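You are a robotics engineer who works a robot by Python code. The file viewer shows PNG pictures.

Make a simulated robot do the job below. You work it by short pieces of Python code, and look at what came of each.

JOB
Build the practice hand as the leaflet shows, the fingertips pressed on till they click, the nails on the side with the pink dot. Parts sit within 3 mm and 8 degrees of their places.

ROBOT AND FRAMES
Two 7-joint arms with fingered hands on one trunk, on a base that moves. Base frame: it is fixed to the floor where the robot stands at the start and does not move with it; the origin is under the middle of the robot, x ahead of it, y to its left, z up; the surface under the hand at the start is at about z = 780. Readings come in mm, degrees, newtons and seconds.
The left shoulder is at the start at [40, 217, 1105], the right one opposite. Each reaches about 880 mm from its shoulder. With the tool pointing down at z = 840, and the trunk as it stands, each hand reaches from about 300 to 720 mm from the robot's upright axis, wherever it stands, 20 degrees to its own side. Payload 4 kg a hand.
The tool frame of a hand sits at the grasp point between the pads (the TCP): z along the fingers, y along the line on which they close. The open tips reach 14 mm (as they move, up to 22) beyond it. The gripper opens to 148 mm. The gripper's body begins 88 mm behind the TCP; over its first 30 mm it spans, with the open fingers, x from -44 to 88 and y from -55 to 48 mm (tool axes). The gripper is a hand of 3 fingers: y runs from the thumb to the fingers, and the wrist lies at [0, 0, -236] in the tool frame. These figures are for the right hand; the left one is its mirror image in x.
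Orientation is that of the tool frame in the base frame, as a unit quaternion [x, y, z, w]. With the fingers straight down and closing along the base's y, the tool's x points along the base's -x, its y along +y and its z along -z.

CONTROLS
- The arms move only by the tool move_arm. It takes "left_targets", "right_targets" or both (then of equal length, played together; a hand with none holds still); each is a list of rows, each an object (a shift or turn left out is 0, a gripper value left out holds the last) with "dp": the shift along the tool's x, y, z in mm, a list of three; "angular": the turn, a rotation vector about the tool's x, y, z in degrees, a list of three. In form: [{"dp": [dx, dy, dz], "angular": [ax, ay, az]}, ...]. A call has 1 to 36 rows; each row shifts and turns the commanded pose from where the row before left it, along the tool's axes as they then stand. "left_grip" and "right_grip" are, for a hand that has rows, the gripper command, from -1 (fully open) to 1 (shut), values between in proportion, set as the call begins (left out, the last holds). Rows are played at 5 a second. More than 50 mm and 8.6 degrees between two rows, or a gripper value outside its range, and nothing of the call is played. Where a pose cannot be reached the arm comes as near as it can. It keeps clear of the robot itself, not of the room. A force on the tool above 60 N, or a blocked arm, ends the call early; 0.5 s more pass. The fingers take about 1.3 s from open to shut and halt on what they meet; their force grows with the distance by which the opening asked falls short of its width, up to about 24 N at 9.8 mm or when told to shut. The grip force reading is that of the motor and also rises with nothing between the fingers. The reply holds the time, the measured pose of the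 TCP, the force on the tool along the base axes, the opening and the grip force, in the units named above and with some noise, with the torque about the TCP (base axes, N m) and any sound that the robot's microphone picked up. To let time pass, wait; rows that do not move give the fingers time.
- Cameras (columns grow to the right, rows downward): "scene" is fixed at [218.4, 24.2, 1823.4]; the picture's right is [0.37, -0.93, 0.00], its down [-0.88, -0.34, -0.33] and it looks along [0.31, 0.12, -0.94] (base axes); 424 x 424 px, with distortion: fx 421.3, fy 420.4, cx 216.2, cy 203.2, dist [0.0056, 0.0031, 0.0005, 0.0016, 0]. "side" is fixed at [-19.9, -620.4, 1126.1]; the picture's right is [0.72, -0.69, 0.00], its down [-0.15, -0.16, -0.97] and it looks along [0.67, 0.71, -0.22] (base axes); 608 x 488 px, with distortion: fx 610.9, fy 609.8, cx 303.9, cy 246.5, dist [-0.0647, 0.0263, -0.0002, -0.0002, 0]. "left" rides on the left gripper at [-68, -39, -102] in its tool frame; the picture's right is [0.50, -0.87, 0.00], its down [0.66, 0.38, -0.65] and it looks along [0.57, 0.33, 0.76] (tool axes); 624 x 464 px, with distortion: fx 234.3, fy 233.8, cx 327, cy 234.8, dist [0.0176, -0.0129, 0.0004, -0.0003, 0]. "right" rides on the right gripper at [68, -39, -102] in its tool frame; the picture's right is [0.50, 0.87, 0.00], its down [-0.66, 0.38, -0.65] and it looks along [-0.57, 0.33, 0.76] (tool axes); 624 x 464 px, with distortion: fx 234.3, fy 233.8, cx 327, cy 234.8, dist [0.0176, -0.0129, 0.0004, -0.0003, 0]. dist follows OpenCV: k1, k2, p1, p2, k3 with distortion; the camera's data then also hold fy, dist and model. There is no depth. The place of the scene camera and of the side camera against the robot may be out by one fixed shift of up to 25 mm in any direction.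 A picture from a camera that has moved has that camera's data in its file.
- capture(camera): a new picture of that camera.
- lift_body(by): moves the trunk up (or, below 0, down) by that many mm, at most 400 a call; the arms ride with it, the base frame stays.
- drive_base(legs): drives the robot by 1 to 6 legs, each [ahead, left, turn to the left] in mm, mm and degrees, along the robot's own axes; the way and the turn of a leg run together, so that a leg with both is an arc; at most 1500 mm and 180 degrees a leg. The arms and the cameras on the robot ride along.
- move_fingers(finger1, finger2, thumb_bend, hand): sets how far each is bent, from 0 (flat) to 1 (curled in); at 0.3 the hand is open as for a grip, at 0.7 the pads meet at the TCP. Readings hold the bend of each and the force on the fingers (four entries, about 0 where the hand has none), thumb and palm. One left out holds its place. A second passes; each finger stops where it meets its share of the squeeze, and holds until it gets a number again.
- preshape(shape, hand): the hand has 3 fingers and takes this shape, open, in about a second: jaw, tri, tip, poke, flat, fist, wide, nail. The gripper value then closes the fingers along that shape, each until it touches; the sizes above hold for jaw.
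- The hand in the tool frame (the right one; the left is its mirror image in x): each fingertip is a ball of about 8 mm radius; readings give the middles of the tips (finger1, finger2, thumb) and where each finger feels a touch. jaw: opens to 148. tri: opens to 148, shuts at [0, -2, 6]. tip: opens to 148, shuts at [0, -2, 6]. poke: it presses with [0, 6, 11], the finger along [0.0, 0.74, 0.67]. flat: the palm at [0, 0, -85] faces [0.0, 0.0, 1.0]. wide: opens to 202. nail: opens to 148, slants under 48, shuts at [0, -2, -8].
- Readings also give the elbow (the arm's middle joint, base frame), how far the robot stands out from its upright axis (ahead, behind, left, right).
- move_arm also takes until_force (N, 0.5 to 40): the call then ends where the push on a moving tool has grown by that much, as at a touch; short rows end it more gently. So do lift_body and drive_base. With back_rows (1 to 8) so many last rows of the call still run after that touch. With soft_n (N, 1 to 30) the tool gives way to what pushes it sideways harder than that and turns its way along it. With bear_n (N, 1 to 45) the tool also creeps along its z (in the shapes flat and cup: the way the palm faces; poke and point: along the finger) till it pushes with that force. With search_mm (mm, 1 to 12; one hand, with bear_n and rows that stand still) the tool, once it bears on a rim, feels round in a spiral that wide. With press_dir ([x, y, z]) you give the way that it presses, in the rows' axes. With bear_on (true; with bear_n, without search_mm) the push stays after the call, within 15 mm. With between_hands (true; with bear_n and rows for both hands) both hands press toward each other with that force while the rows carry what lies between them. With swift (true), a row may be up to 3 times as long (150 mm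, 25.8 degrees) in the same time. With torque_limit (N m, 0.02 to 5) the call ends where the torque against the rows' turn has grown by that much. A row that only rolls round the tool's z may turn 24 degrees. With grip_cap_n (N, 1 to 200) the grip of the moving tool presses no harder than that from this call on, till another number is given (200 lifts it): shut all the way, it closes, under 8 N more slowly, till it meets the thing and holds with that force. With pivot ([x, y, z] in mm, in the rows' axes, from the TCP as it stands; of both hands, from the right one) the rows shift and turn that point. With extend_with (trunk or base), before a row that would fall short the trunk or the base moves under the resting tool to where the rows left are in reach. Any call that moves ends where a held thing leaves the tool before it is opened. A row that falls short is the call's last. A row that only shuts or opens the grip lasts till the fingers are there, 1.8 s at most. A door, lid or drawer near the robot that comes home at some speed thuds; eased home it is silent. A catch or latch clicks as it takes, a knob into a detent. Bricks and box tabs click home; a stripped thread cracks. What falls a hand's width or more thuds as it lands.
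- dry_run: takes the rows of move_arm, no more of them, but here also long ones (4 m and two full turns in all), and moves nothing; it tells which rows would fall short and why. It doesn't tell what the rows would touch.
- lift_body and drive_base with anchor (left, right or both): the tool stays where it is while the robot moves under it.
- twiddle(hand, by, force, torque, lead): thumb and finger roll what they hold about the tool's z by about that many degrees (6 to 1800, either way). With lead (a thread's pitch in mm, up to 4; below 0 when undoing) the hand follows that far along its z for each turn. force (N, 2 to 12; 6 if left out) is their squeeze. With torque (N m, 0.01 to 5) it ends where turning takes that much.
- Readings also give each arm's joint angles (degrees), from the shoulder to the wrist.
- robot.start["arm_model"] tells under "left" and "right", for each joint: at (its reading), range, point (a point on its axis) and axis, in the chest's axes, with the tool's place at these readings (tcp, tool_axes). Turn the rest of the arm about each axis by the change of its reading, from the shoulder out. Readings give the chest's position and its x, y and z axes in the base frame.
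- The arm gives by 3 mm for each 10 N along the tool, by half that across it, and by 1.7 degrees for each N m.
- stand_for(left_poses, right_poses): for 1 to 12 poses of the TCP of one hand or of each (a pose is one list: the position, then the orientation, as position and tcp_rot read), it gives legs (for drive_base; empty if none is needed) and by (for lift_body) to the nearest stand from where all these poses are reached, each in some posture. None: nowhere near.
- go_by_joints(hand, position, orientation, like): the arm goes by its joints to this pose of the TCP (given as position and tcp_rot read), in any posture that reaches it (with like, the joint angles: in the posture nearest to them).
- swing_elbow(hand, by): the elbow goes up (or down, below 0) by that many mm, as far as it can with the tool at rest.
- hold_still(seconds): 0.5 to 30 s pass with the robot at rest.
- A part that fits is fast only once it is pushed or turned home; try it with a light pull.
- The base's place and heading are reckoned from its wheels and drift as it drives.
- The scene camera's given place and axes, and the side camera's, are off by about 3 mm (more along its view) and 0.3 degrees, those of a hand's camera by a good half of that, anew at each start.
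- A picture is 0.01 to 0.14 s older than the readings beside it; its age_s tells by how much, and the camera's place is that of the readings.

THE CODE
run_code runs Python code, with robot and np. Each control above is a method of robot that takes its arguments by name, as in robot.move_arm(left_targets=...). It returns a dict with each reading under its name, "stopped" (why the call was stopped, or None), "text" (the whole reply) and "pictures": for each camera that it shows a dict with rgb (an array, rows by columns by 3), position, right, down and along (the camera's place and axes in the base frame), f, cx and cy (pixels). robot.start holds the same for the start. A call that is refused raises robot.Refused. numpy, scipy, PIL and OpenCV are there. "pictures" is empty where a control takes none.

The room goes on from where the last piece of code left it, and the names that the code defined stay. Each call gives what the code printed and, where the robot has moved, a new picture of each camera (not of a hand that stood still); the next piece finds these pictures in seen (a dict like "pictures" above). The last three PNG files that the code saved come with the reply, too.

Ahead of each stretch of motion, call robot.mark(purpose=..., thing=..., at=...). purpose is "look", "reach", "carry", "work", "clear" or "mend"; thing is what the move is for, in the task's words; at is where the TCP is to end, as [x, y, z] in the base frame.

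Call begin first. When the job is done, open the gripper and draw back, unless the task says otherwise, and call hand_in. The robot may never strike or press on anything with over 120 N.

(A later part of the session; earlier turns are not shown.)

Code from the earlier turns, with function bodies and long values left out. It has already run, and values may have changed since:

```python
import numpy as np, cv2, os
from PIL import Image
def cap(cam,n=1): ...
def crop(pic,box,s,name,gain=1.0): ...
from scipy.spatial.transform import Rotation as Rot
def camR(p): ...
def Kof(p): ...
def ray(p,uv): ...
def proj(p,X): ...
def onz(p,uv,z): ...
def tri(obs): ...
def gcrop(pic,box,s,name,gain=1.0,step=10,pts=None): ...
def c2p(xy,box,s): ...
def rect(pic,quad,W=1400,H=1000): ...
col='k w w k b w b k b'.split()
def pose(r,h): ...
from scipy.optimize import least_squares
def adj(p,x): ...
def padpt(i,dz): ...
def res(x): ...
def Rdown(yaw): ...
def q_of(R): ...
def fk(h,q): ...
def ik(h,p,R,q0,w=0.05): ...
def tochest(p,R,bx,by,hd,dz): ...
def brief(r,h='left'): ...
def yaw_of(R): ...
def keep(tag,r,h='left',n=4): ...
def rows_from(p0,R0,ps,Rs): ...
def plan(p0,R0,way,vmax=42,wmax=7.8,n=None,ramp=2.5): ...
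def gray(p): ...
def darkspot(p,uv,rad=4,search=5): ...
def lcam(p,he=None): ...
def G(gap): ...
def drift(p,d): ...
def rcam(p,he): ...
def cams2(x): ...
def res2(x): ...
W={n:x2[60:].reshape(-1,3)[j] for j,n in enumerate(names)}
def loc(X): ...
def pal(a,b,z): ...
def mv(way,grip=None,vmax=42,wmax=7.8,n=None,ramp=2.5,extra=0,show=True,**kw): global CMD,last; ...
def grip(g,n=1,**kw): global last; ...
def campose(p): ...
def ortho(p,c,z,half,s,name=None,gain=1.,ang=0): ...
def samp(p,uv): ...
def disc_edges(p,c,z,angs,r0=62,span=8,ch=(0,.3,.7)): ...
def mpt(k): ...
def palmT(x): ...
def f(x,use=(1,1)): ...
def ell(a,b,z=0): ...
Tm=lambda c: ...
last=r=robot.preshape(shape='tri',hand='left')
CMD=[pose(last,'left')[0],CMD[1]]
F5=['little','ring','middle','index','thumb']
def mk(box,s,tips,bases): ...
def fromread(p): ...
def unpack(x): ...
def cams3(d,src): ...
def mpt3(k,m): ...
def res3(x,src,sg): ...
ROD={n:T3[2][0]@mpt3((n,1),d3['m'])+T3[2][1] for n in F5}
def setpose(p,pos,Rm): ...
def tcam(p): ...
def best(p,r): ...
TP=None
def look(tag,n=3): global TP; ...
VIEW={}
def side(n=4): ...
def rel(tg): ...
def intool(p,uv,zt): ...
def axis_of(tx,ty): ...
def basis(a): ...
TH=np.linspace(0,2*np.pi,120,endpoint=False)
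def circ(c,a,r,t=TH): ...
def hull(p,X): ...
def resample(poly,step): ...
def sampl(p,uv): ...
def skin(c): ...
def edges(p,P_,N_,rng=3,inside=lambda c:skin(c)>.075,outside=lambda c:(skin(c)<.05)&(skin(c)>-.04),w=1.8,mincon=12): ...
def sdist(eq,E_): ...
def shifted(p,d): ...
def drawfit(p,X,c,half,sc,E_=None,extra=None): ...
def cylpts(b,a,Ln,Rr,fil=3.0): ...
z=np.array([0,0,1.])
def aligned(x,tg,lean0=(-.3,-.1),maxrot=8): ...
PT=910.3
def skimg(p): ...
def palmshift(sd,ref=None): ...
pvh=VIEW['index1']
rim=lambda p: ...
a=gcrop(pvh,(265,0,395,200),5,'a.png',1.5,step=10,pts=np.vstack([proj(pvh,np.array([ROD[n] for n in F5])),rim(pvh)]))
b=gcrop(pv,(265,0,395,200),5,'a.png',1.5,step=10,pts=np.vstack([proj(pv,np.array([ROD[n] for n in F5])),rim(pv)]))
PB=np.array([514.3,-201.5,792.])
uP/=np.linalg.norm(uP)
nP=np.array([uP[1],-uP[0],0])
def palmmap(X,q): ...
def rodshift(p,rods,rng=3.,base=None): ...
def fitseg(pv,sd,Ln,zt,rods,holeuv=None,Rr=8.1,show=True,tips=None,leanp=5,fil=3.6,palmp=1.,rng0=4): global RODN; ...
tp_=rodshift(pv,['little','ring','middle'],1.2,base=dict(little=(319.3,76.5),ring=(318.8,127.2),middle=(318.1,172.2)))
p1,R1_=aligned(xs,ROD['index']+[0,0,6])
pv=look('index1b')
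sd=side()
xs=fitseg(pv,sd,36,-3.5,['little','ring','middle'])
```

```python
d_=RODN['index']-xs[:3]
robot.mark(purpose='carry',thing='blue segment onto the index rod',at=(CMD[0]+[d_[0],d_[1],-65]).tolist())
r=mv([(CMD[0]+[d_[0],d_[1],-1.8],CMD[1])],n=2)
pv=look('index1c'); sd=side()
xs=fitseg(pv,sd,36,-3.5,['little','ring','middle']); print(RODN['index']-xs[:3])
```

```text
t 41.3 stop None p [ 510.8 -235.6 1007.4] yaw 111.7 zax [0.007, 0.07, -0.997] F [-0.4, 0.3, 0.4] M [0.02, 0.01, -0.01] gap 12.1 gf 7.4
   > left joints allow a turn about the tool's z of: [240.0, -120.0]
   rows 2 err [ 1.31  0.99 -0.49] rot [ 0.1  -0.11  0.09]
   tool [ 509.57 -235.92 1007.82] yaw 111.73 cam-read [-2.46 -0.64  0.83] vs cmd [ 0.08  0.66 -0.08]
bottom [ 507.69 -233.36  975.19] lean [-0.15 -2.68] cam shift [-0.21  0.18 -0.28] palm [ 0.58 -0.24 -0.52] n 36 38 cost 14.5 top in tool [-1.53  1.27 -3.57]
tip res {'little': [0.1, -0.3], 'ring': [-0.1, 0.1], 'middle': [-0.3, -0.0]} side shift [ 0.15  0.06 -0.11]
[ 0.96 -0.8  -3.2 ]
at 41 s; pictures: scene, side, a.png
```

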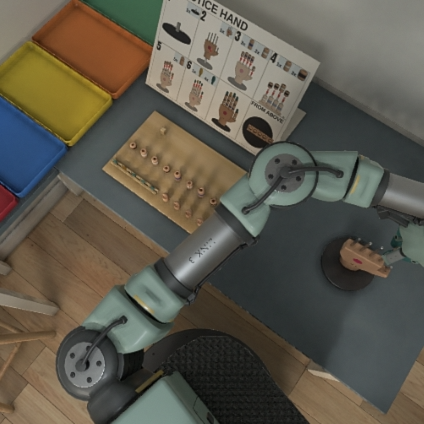

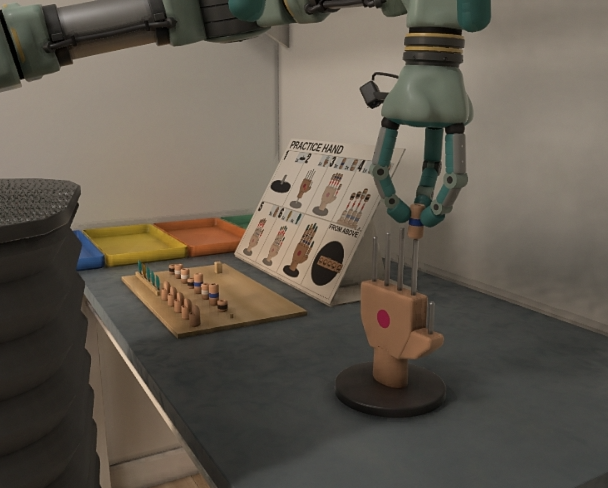

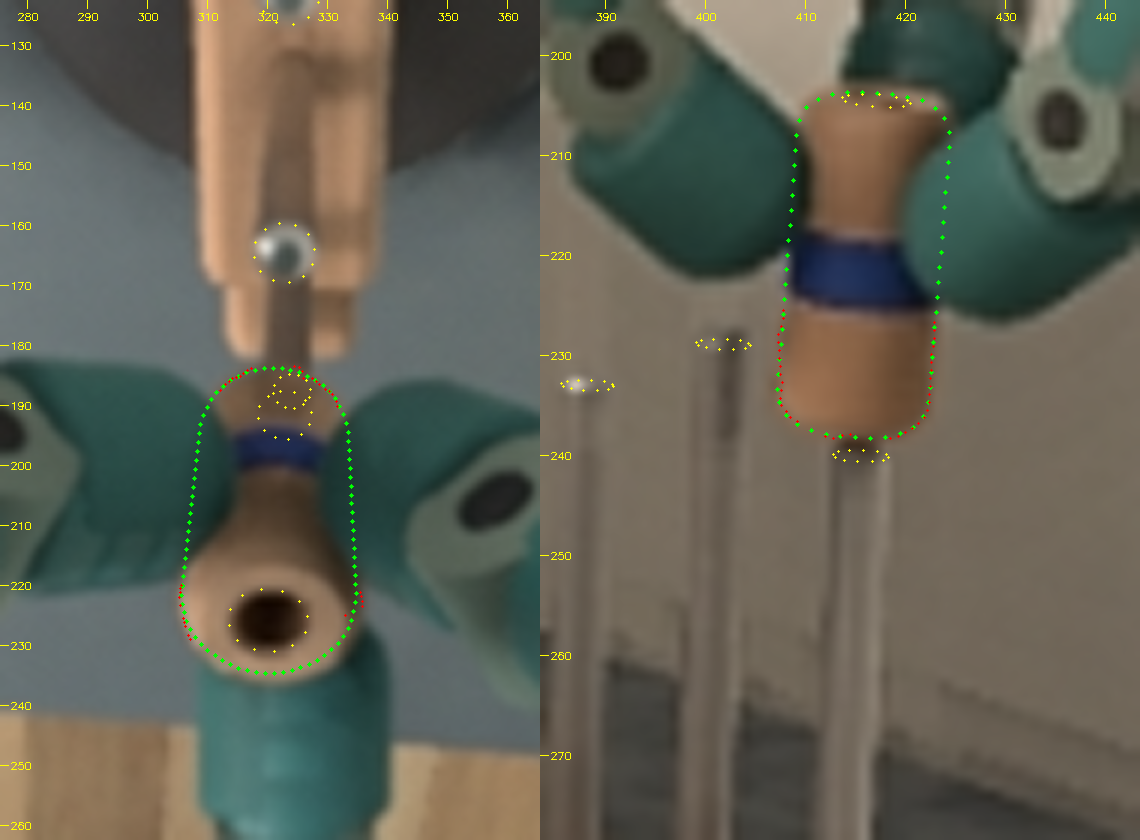

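```python
ims=[]
for t in('index1','index1b','index1c'):
    p=VIEW[t]; a=gcrop(p,(302,170,342,240),12,'tmp.jpg',1.7,step=5); ims.append(a)
Image.fromarray(np.hstack(ims)).save('a.png')
ims=[]
for t in('index1','index1b','index1c'):
    p=VIEW[t]; k=skin(p['frgb'])[170:240,302:342]; k=cv2.resize(k,None,fx=12,fy=12,interpolation=cv2.INTER_CUBIC)
    ims.append(cv2.applyColorMap(np.clip((k+.05)/.2*255,0,255).astype(np.uint8),cv2.COLORMAP_TURBO)[...,::-1])
Image.fromarray(np.hstack(ims)).save('b.png')
print(last['left_fingertips'],last['left_finger forces'])
```

```text
[[-12.6, 7.4, 4.7], [12.1, 7.0, 5.8], [-0.1, -11.7, 5.9]] [6.8, 4.7, 0.0, 0.0, 5.4, 0.0]
at 41 s; pictures: a.png, b.png
```

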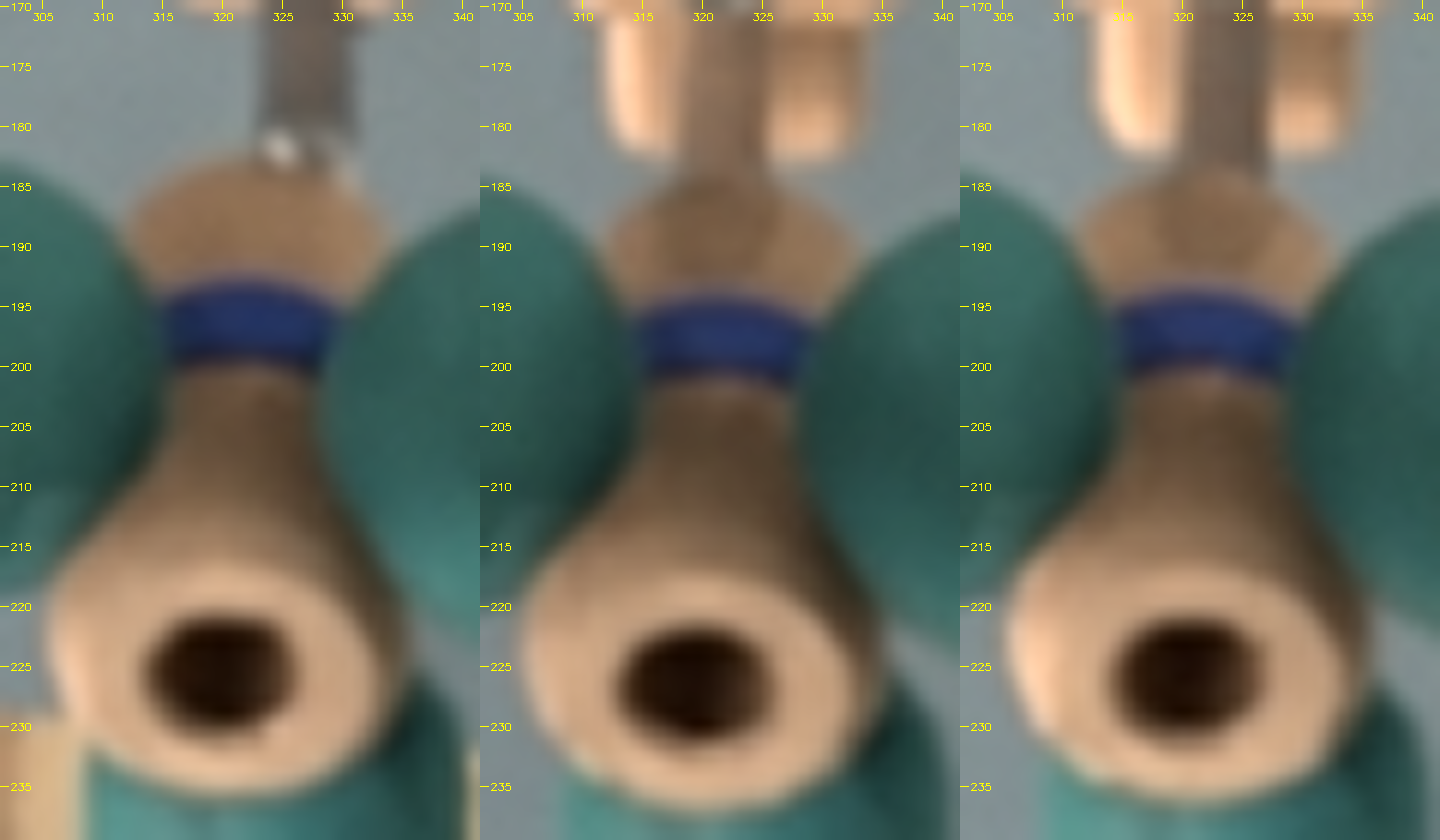

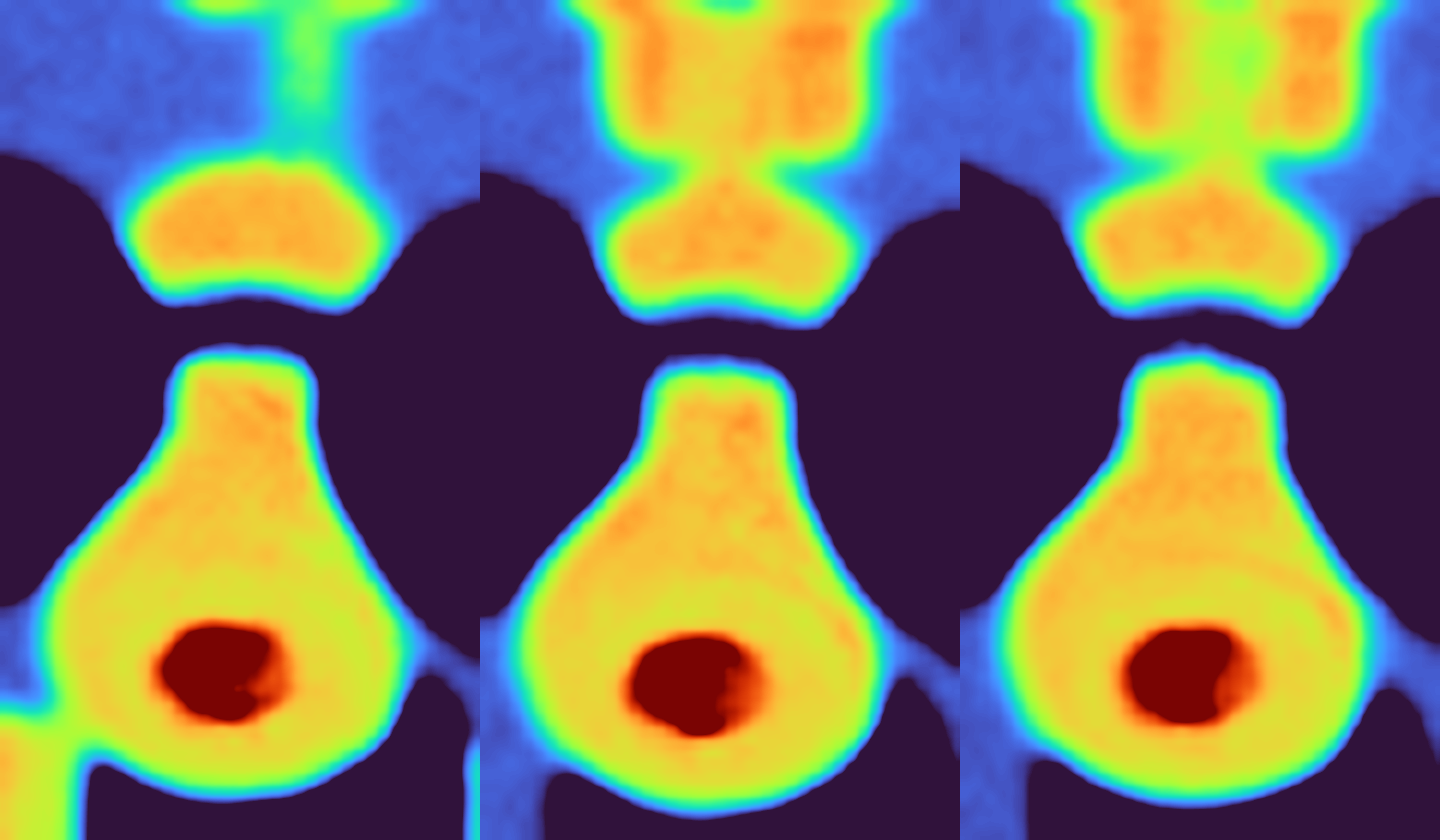

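```python
s_=CMD[0]+[1.0,-0.45,0]
r=mv([(s_+[0,0,-.5],CMD[1]),(s_+[0,0,-14],CMD[1])],vmax=2,ramp=2,until_force=2.5)
pv=look('index1d'); sd=side(); print(r['left_fingertips'],r['left_finger forces'],palmshift(sd))
gcrop(pv,(270,100,380,280),5,'a.png',1.3,step=10,pts=proj(pv,np.array([ROD[n] for n in F5])))
gcrop(sd,(360,200,460,320),8,'b.png',1.5,step=10)
```

```text
t 43.5 stop None p [ 512.4 -236.2  993.5] yaw 111.6 zax [0.007, 0.07, -0.997] F [-0.7, -0.1, -0.2] M [-0.01, 0.03, -0.02] gap 12.2 gf 7.2
   > left joints allow a turn about the tool's z of: [240.0, -120.0]
   rows 10 err [ 1.91  0.84 -0.39] rot [ 0.09 -0.11 -0.01]
   tool [ 511.5  -236.66  993.56] yaw 111.73 cam-read [-1.8  -0.91  0.11] vs cmd [ 1.01  0.38 -0.33]
[[-12.6, 7.4, 4.7], [12.1, 7.0, 5.8], [-0.1, -11.7, 5.9]] [6.9, 4.6, 0.0, 0.0, 5.4, 0.1] [ 0.7   0.1  -0.05]
at 44 s; pictures: scene, left, side, a.png, b.png
```

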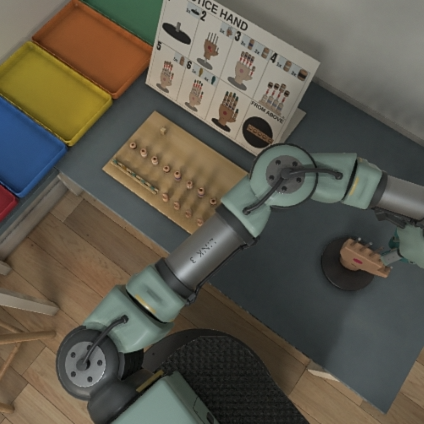

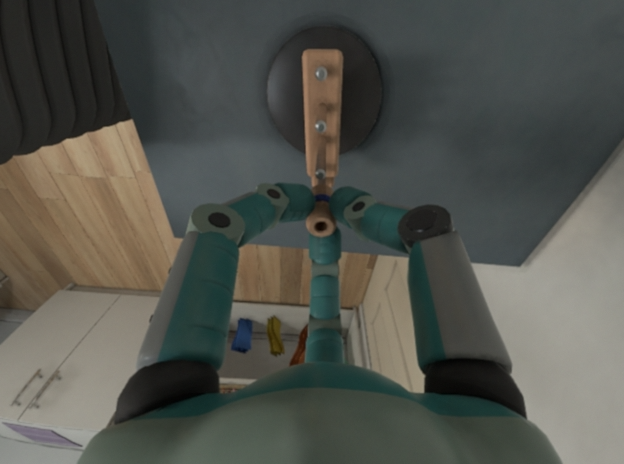

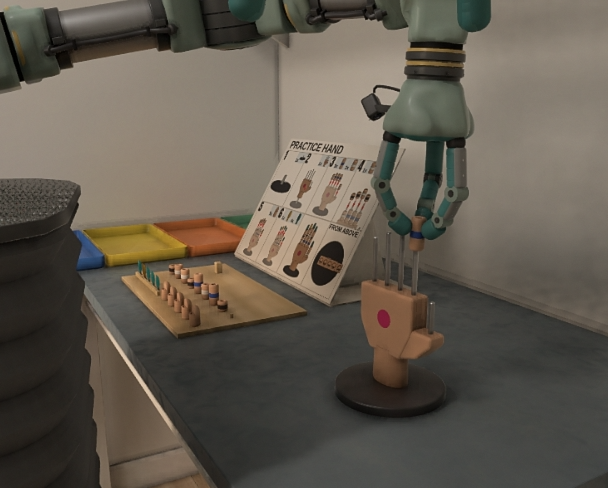

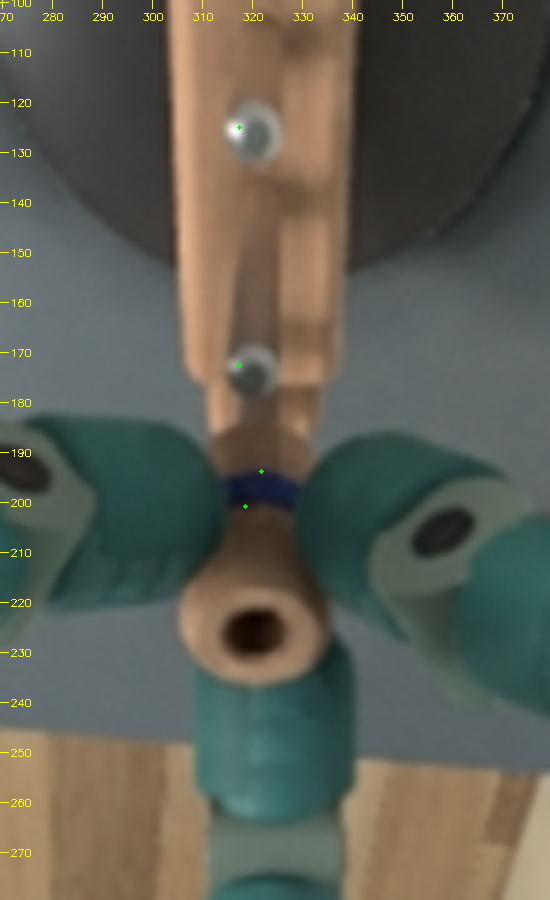

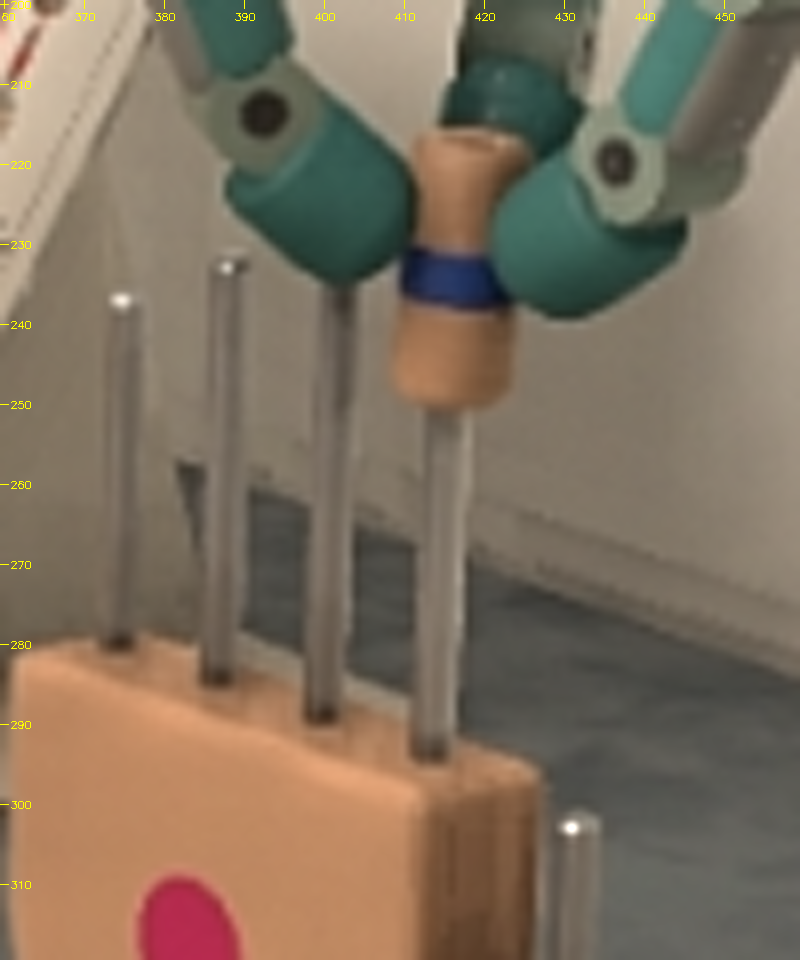

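```python
xs2=xs.copy(); xs2[:3]=xs[:3]+(TP[0]-VIEW['index1c']['tool'][0])
p1,R1_=aligned(xs2,[ROD['index'][0]+.3,ROD['index'][1],xs2[2]-10]); p2=p1.copy(); p2[2]-=xs2[2]-10-(PT+1.0); print(p1,p2)
r=mv([(p1,R1_),(p2,R1_)],vmax=5,wmax=1.2,ramp=1.5,until_force=3)
pv=look('index1e'); sd=side(); print(palmshift(sd))
gcrop(sd,(360,220,460,340),8,'b.png',1.5,step=10)
```

```text
[ 509.45 -235.47  983.97] [ 509.45 -235.47  944.34]
t 46.4 stop None p [ 511.  -235.6  943.5] yaw 111.8 zax [0.011, 0.024, -1.0] F [1.0, 0.0, -0.1] M [0.0, 0.02, 0.01] gap 12.6 gf 6.8
   > left joints allow a turn about the tool's z of: [250.0, -110.0]
   rows 12 err [ 1.55 -0.13 -0.84] rot [ 0.   -0.23  0.16]
   tool [ 509.34 -235.55  943.78] yaw 111.77 cam-read [-3.31  0.1   0.56] vs cmd [-0.11 -0.08 -0.56]
[0.02 0.16 0.  ]
at 46 s; pictures: scene, left, side, b.png
```

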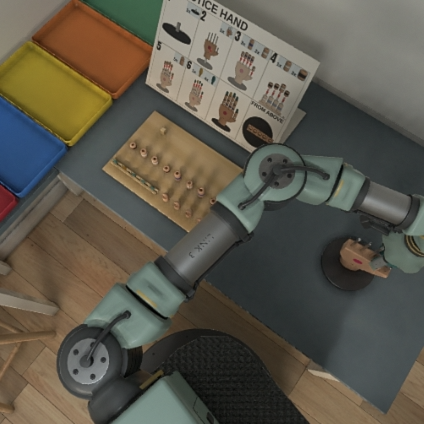

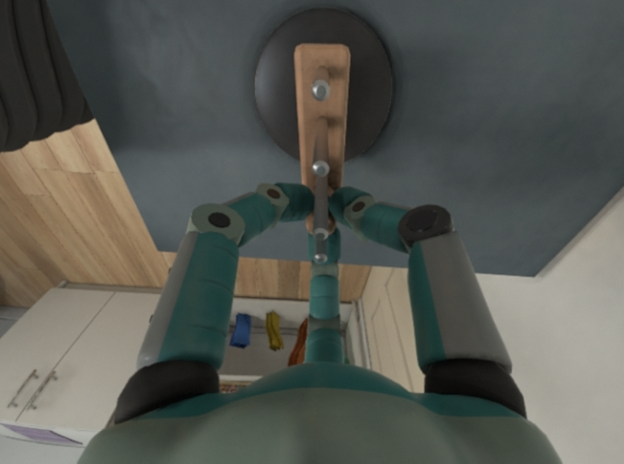

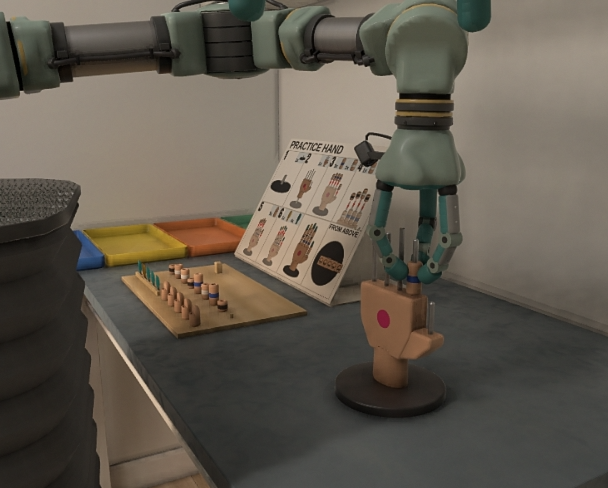

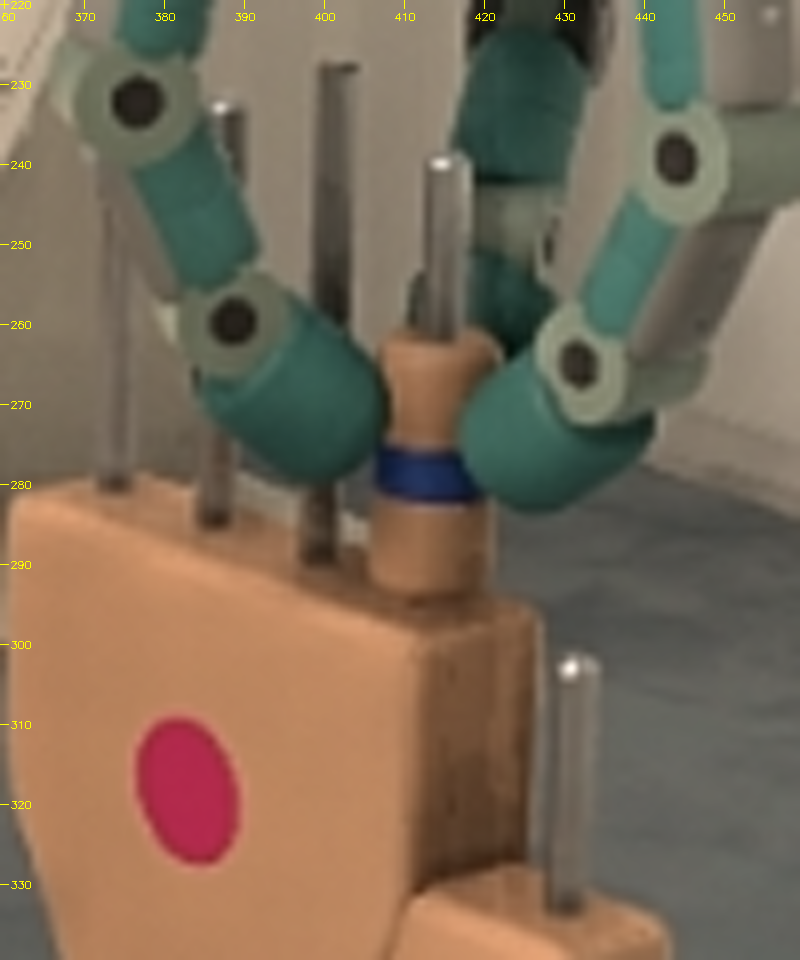

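```python
for uv,ang in(((398.8,279.8),141.8),((426.5,283.7),261.8)):
    c=TP[0]+19*np.array([np.cos(np.radians(ang)),np.sin(np.radians(ang)),0]); o,d=ray(sd,uv); t=((c-o)[:2]@d[:2])/(d[:2]@d[:2]); print('pad bottom below TCP',TP[0][2]-(o+t*d)[2])
SEGH=dict(b=36.,w=27.,k=18.); BZ=786.3
SEG={i:np.r_[W['s%d'%i][:2]+[1.3,0],BZ+SEGH[col[i]]] for i in range(9)}
GC=np.array([-0.3,1.9,0])   # where the fingers centre a round part, tool frame
def sync(k=.6): CMD[0]=CMD[0]+k*(TP[0]-CMD[0])
def release_and_go(what,hover,yaw,gap=30,zc=1012,nxt=''):
    robot.mark(purpose='clear',thing=what,at=[float(CMD[0][0]),float(CMD[0][1]),zc])
    grip(G(gap))
    robot.mark(purpose='reach',thing=nxt,at=[float(v) for v in hover])
    s_=CMD[0].copy(); y0=yaw_of(CMD[1])%360; up=np.array([s_[0],s_[1],max(zc,s_[2]+12)]); hv=np.array(hover,float)
    dr=hv-up; dr[2]=0; dr/=np.linalg.norm(dr)
    return mv([(up,y0),(up+dr*85+[0,0,12],y0+(yaw-y0)*.2),(hv-dr*45+[0,0,55],y0+(yaw-y0)*.92),(hv,yaw)],vmax=46,ramp=3)
def seg_hover(i,yaw): return SEG[i]-Rdown(yaw)@GC+[0,0,32]
def seg_see(i,tag):
    pv=look(tag); uv=darkspot(pv,proj(pv,SEG[i]),rad=6.5,search=5); X=onz(pv,uv,SEG[i][2]); print('seg',i,'seen',X,'d',X-SEG[i])
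    gcrop(pv,(240,110,410,280),5,'a.png',1.2,step=10,pts=[uv]); return X
r=release_and_go('blue segment on the index rod',seg_hover(6,105.5),105.5,nxt='blue segment for the middle finger')
X=seg_see(6,'s6_hover'); sd=side(); gcrop(sd,(350,210,460,350),6,'b.png',1.5,step=10)
```

```text
pad bottom below TCP 15.84829818679998
pad bottom below TCP 16.45099301602295
t 47.6 stop None p [ 510.9 -235.3  943.5] yaw 111.8 zax [0.011, 0.024, -1.0] F [0.3, 0.2, 0.6] M [-0.03, 0.02, 0.02] gap 30.7 gf 0.0
   > left joints allow a turn about the tool's z of: [250.0, -110.0]
   tips [[-20.5, 11.7, 5.0], [19.9, 12.6, 4.7], [-0.1, -22.9, 6.1]] ff [0.1, 0.0, 0.0, 0.0, 0.0, 0.1]
t 52.2 stop None p [546.1 201.4 854.5] yaw 105.7 zax [0.006, 0.001, -1.0] F [1.4, -0.5, 1.4] M [0.06, -0.03, 0.01] gap 30.8 gf 0.0
   > left joints allow a turn about the tool's z of: [230.0, -120.0]
   rows 16 err [-0.86  1.82  0.2 ] rot [ 0.04 -0.32  0.19]
   tool [545.16 201.   855.56] yaw 105.75 cam-read [-1.87 -0.8   2.12] vs cmd [-1.79  1.42  1.26]
seg 6 seen [544.02 198.32 822.3 ] d [-1.02 -1.04  0.  ]
at 52 s; pictures: scene, left, side, a.png, b.png
```

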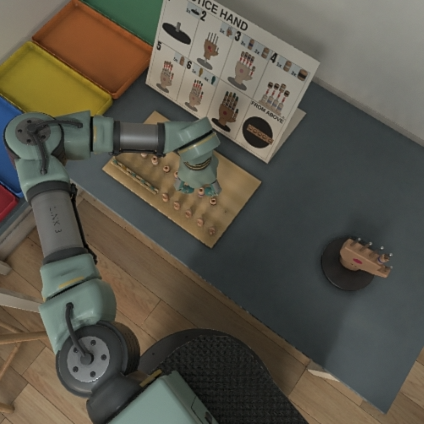

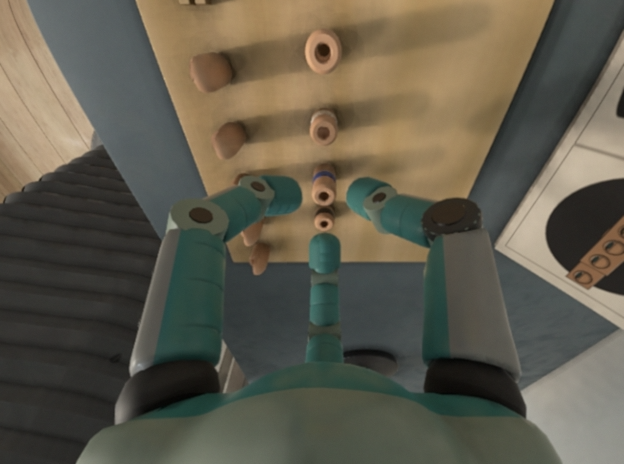

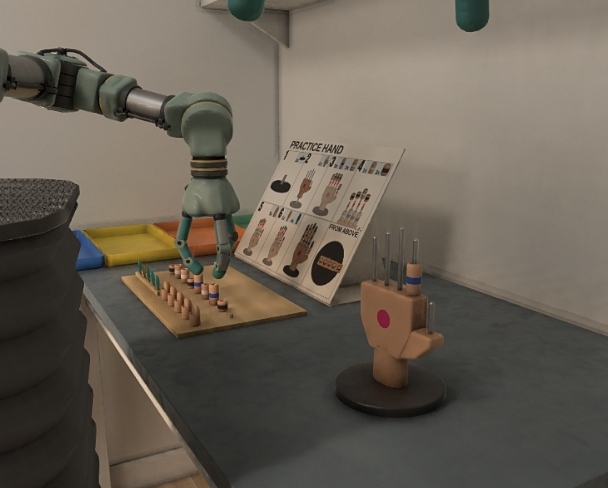

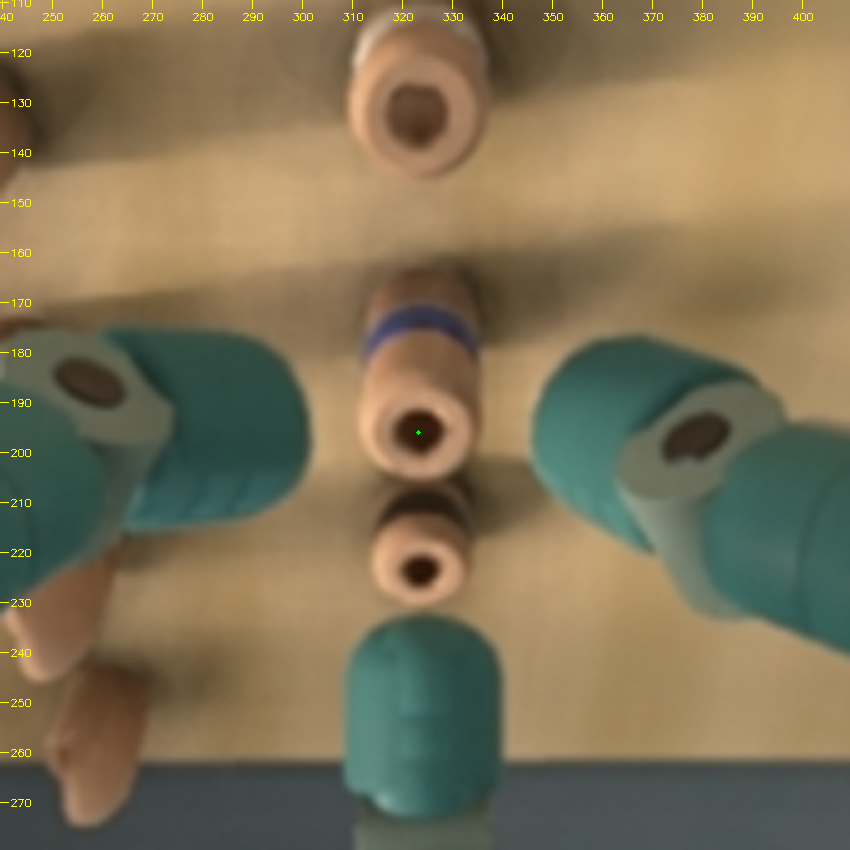

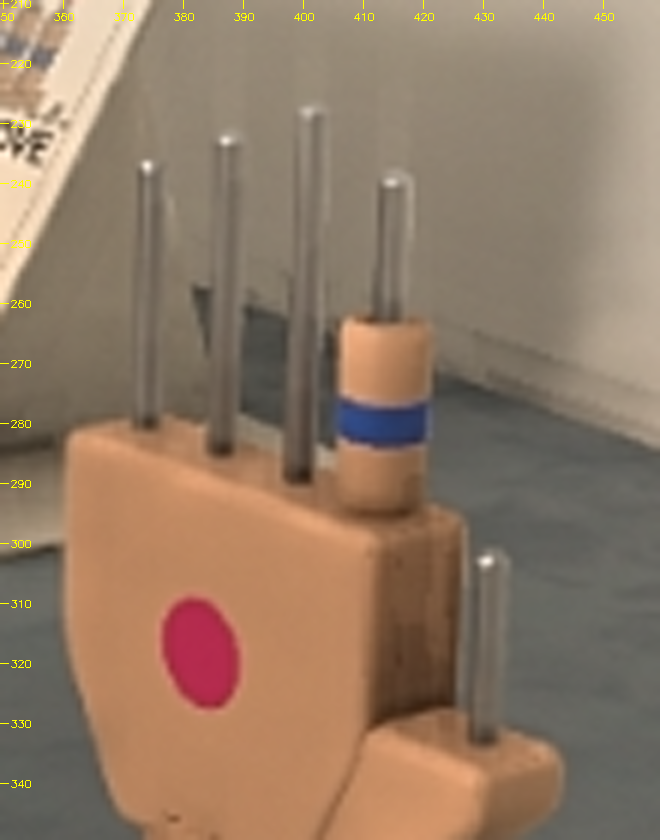

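```python
for i in SEG: SEG[i][2]+=1.0
def seg_pick(i,tag,yaw,dz=-1.0,cap_=12):
    pv=VIEW[tag+'_hover']; uv=darkspot(pv,proj(pv,SEG[i]),rad=6.5,search=5); X=onz(pv,uv,SEG[i][2])
    e_=rel(X-Rdown(yaw)@GC+[0,0,dz])
    mv([(e_+[0,0,16],yaw),(e_,yaw)],vmax=14,ramp=2)
    p0=look(tag+'_low',2); grip(1.0,grip_cap_n=cap_); p1=look(tag+'_grip',2)
    zt=TP[0][2]-SEG[i][2]; c=proj(tcam(p0),GC+[0,0,zt])
    b=intool(p0,darkspot(p0,c,rad=7.5,search=6),zt); a=intool(p1,darkspot(p1,c,rad=7.5,search=6),zt); print('top before',b,'after',a)
    Image.fromarray(np.hstack([gcrop(p,(280,160,370,260),7,'tmp.jpg',1.3) for p in(p0,p1)])).save('a.png')
    return b,a
b_,a_=seg_pick(6,'s6',105.5)
sd=side(); gcrop(sd,(180,240,260,330),10,'b.png',1.5,step=10)
```

```text
t 53.7 stop None p [547.1 198.3 820.1] yaw 105.7 zax [0.003, 0.0, -1.0] F [0.6, -0.9, 0.1] M [0.01, 0.0, -0.01] gap 30.8 gf 0.1
   > left joints allow a turn about the tool's z of: [230.0, -120.0]
   rows 5 err [-0.79  0.6  -0.94] rot [ 0.02 -0.16  0.19]
   tool [546.59 198.41 820.12] yaw 105.69 cam-read [-1.02  0.21  0.04] vs cmd [-1.3   0.7  -0.92]
t 55.1 stop None p [547.3 198.2 820. ] yaw 105.5 zax [0.004, 0.002, -1.0] F [-0.8, -0.2, 0.4] M [-0.03, 0.04, 0.0] gap 13.4 gf 11.8
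   > left joints allow a turn about the tool's z of: [230.0, -120.0]
   tips [[-13.1, 8.0, 4.7], [12.4, 7.8, 4.7], [-0.2, -10.7, 5.0]] ff [10.7, 9.1, 0.1, 0.0, 10.5, 0.1]
   tool [546.85 198.35 820.03] yaw 105.61 cam-read [-0.9   0.29  0.05] vs cmd [-1.04  0.64 -1.02]
top before [-2.17  1.59 -3.27] after [-0.33  2.95 -3.27]
at 55 s; pictures: scene, left, side, a.png, b.png
```

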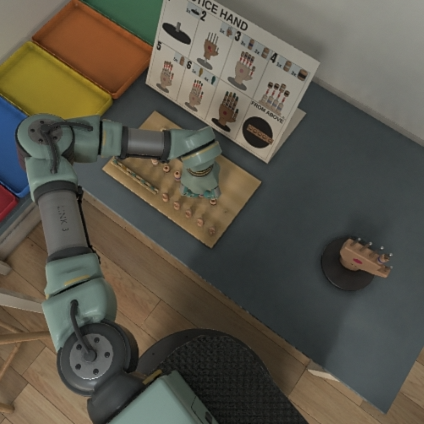

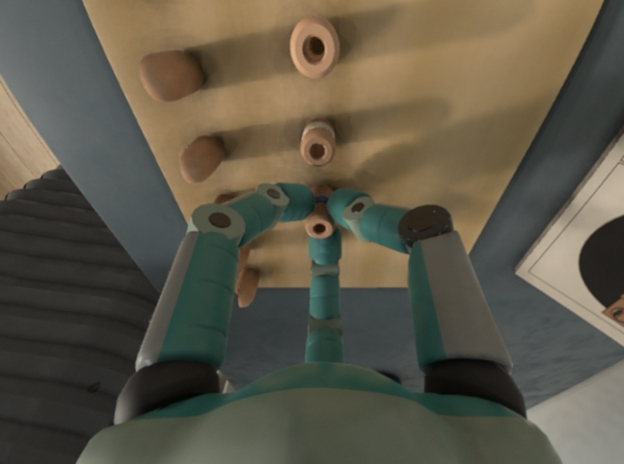

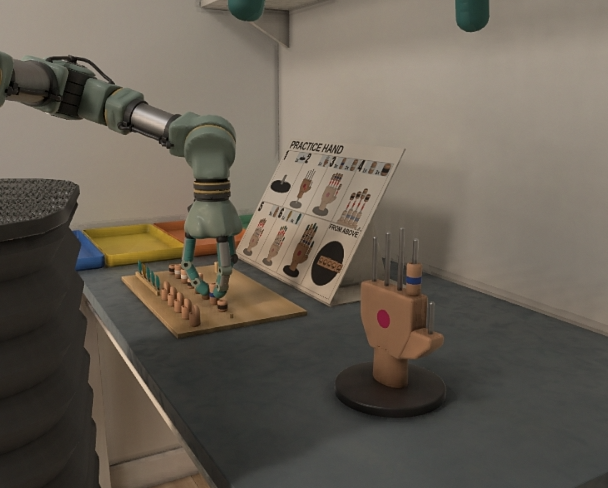

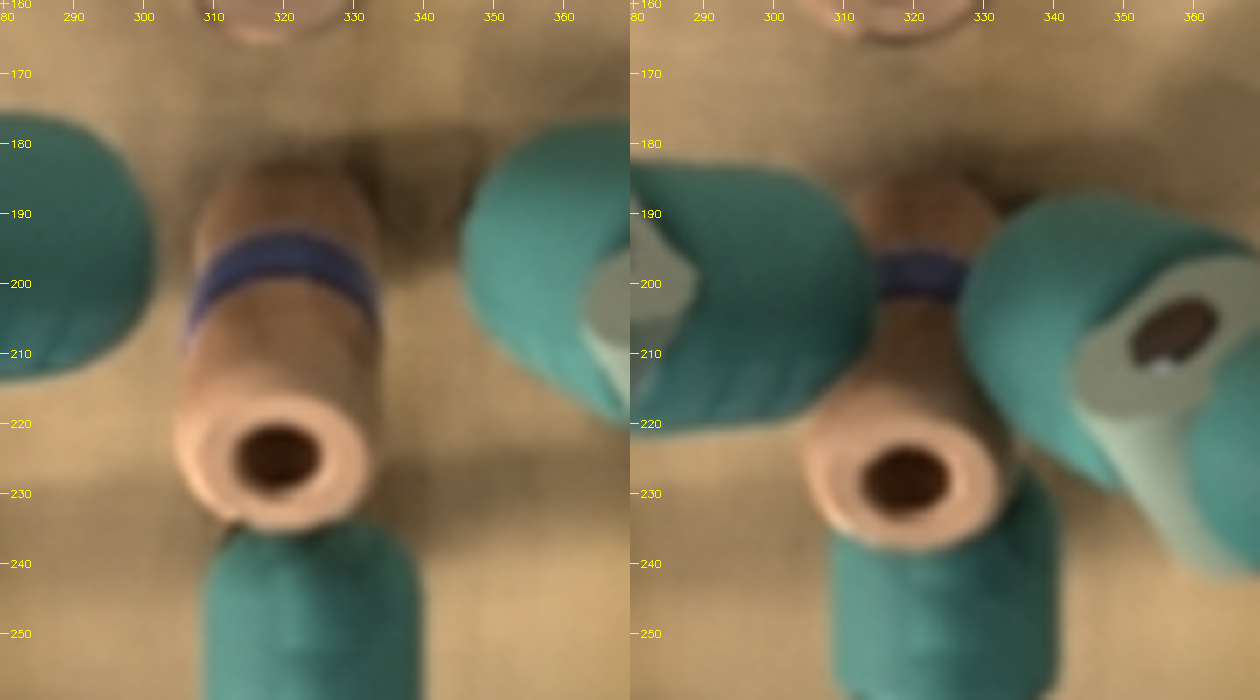

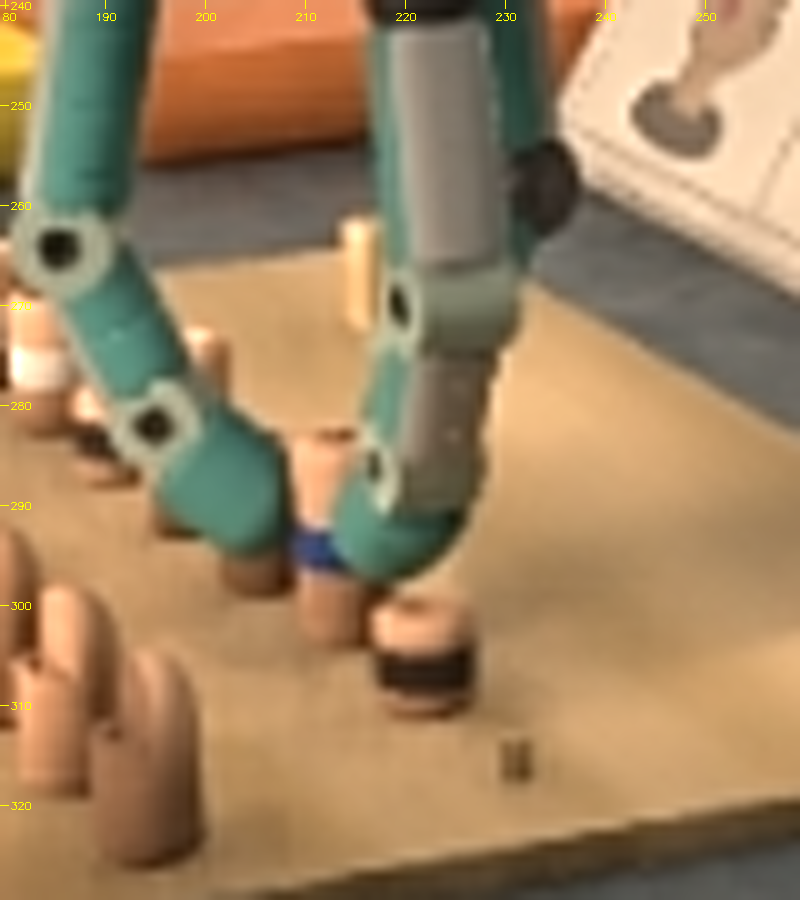

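```python
GC=np.array([-0.3,2.5,0])
def seg_carry(rod,yaw,bt,what,above=7.5):
    sync(); Rm=Rdown(yaw); h_=ROD[rod]+[0,0,above]-Rm@np.array(bt)
    robot.mark(purpose='carry',thing=what,at=h_.tolist())
    s_=CMD[0].copy(); y0=yaw_of(CMD[1])%360; dr=h_-s_; dr[2]=0; dr/=np.linalg.norm(dr)
    zc=max(h_[2]+16,ROD['middle'][2]+bt[2]+12)
    return mv([(s_+[0,0,26],y0),(s_+dr*60+[0,0,120],y0+(yaw-y0)*.25),(np.r_[(h_-dr*70)[:2],zc+6],y0+(yaw-y0)*.9),(np.r_[h_[:2],zc-3],yaw),(h_,yaw)],vmax=46,ramp=3)
r=seg_carry('middle',171.6,[-1.2,2.3,32.7],'blue segment onto the middle rod')
pv=look('mid1'); sd=side()
xs=fitseg(pv,sd,36,-3.3,['little','ring']); print(RODN['middle']-xs[:3])
gcrop(pv,(240,110,410,260),6,'b.png',1.4,step=10,pts=proj(pv,np.array([ROD[n] for n in F5])))
```

```text
t 59.3 stop None p [ 513.1 -209.7 1020.2] yaw 171.7 zax [0.002, -0.0, -1.0] F [0.9, -0.1, 0.0] M [0.02, 0.03, 0.02] gap 12.6 gf 12.4
   > left joints allow a turn about the tool's z of: [310.0, -60.0]
   rows 15 err [-0.03  0.49 -0.73] rot [-0.01 -0.11  0.14]
   tool [ 512.9  -210.12 1020.55] yaw 171.72 cam-read [-0.4  -0.85  0.69] vs cmd [-0.23  0.07 -0.39]
bottom [ 512.09 -212.48  988.65] lean [-0.69 -0.13] cam shift [0.21 0.11 0.48] palm [ 0.48 -0.5  -1.01] n 48 42 cost 15.4 top in tool [-1.06  2.74 -3.62]
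tip res {'little': [0.4, 0.0], 'ring': [-0.3, -0.3]} side shift [ 0.19  0.09 -0.07]
[-0.18 -0.29 -7.87]
at 59 s; pictures: scene, left, side, a.png, b.png
```

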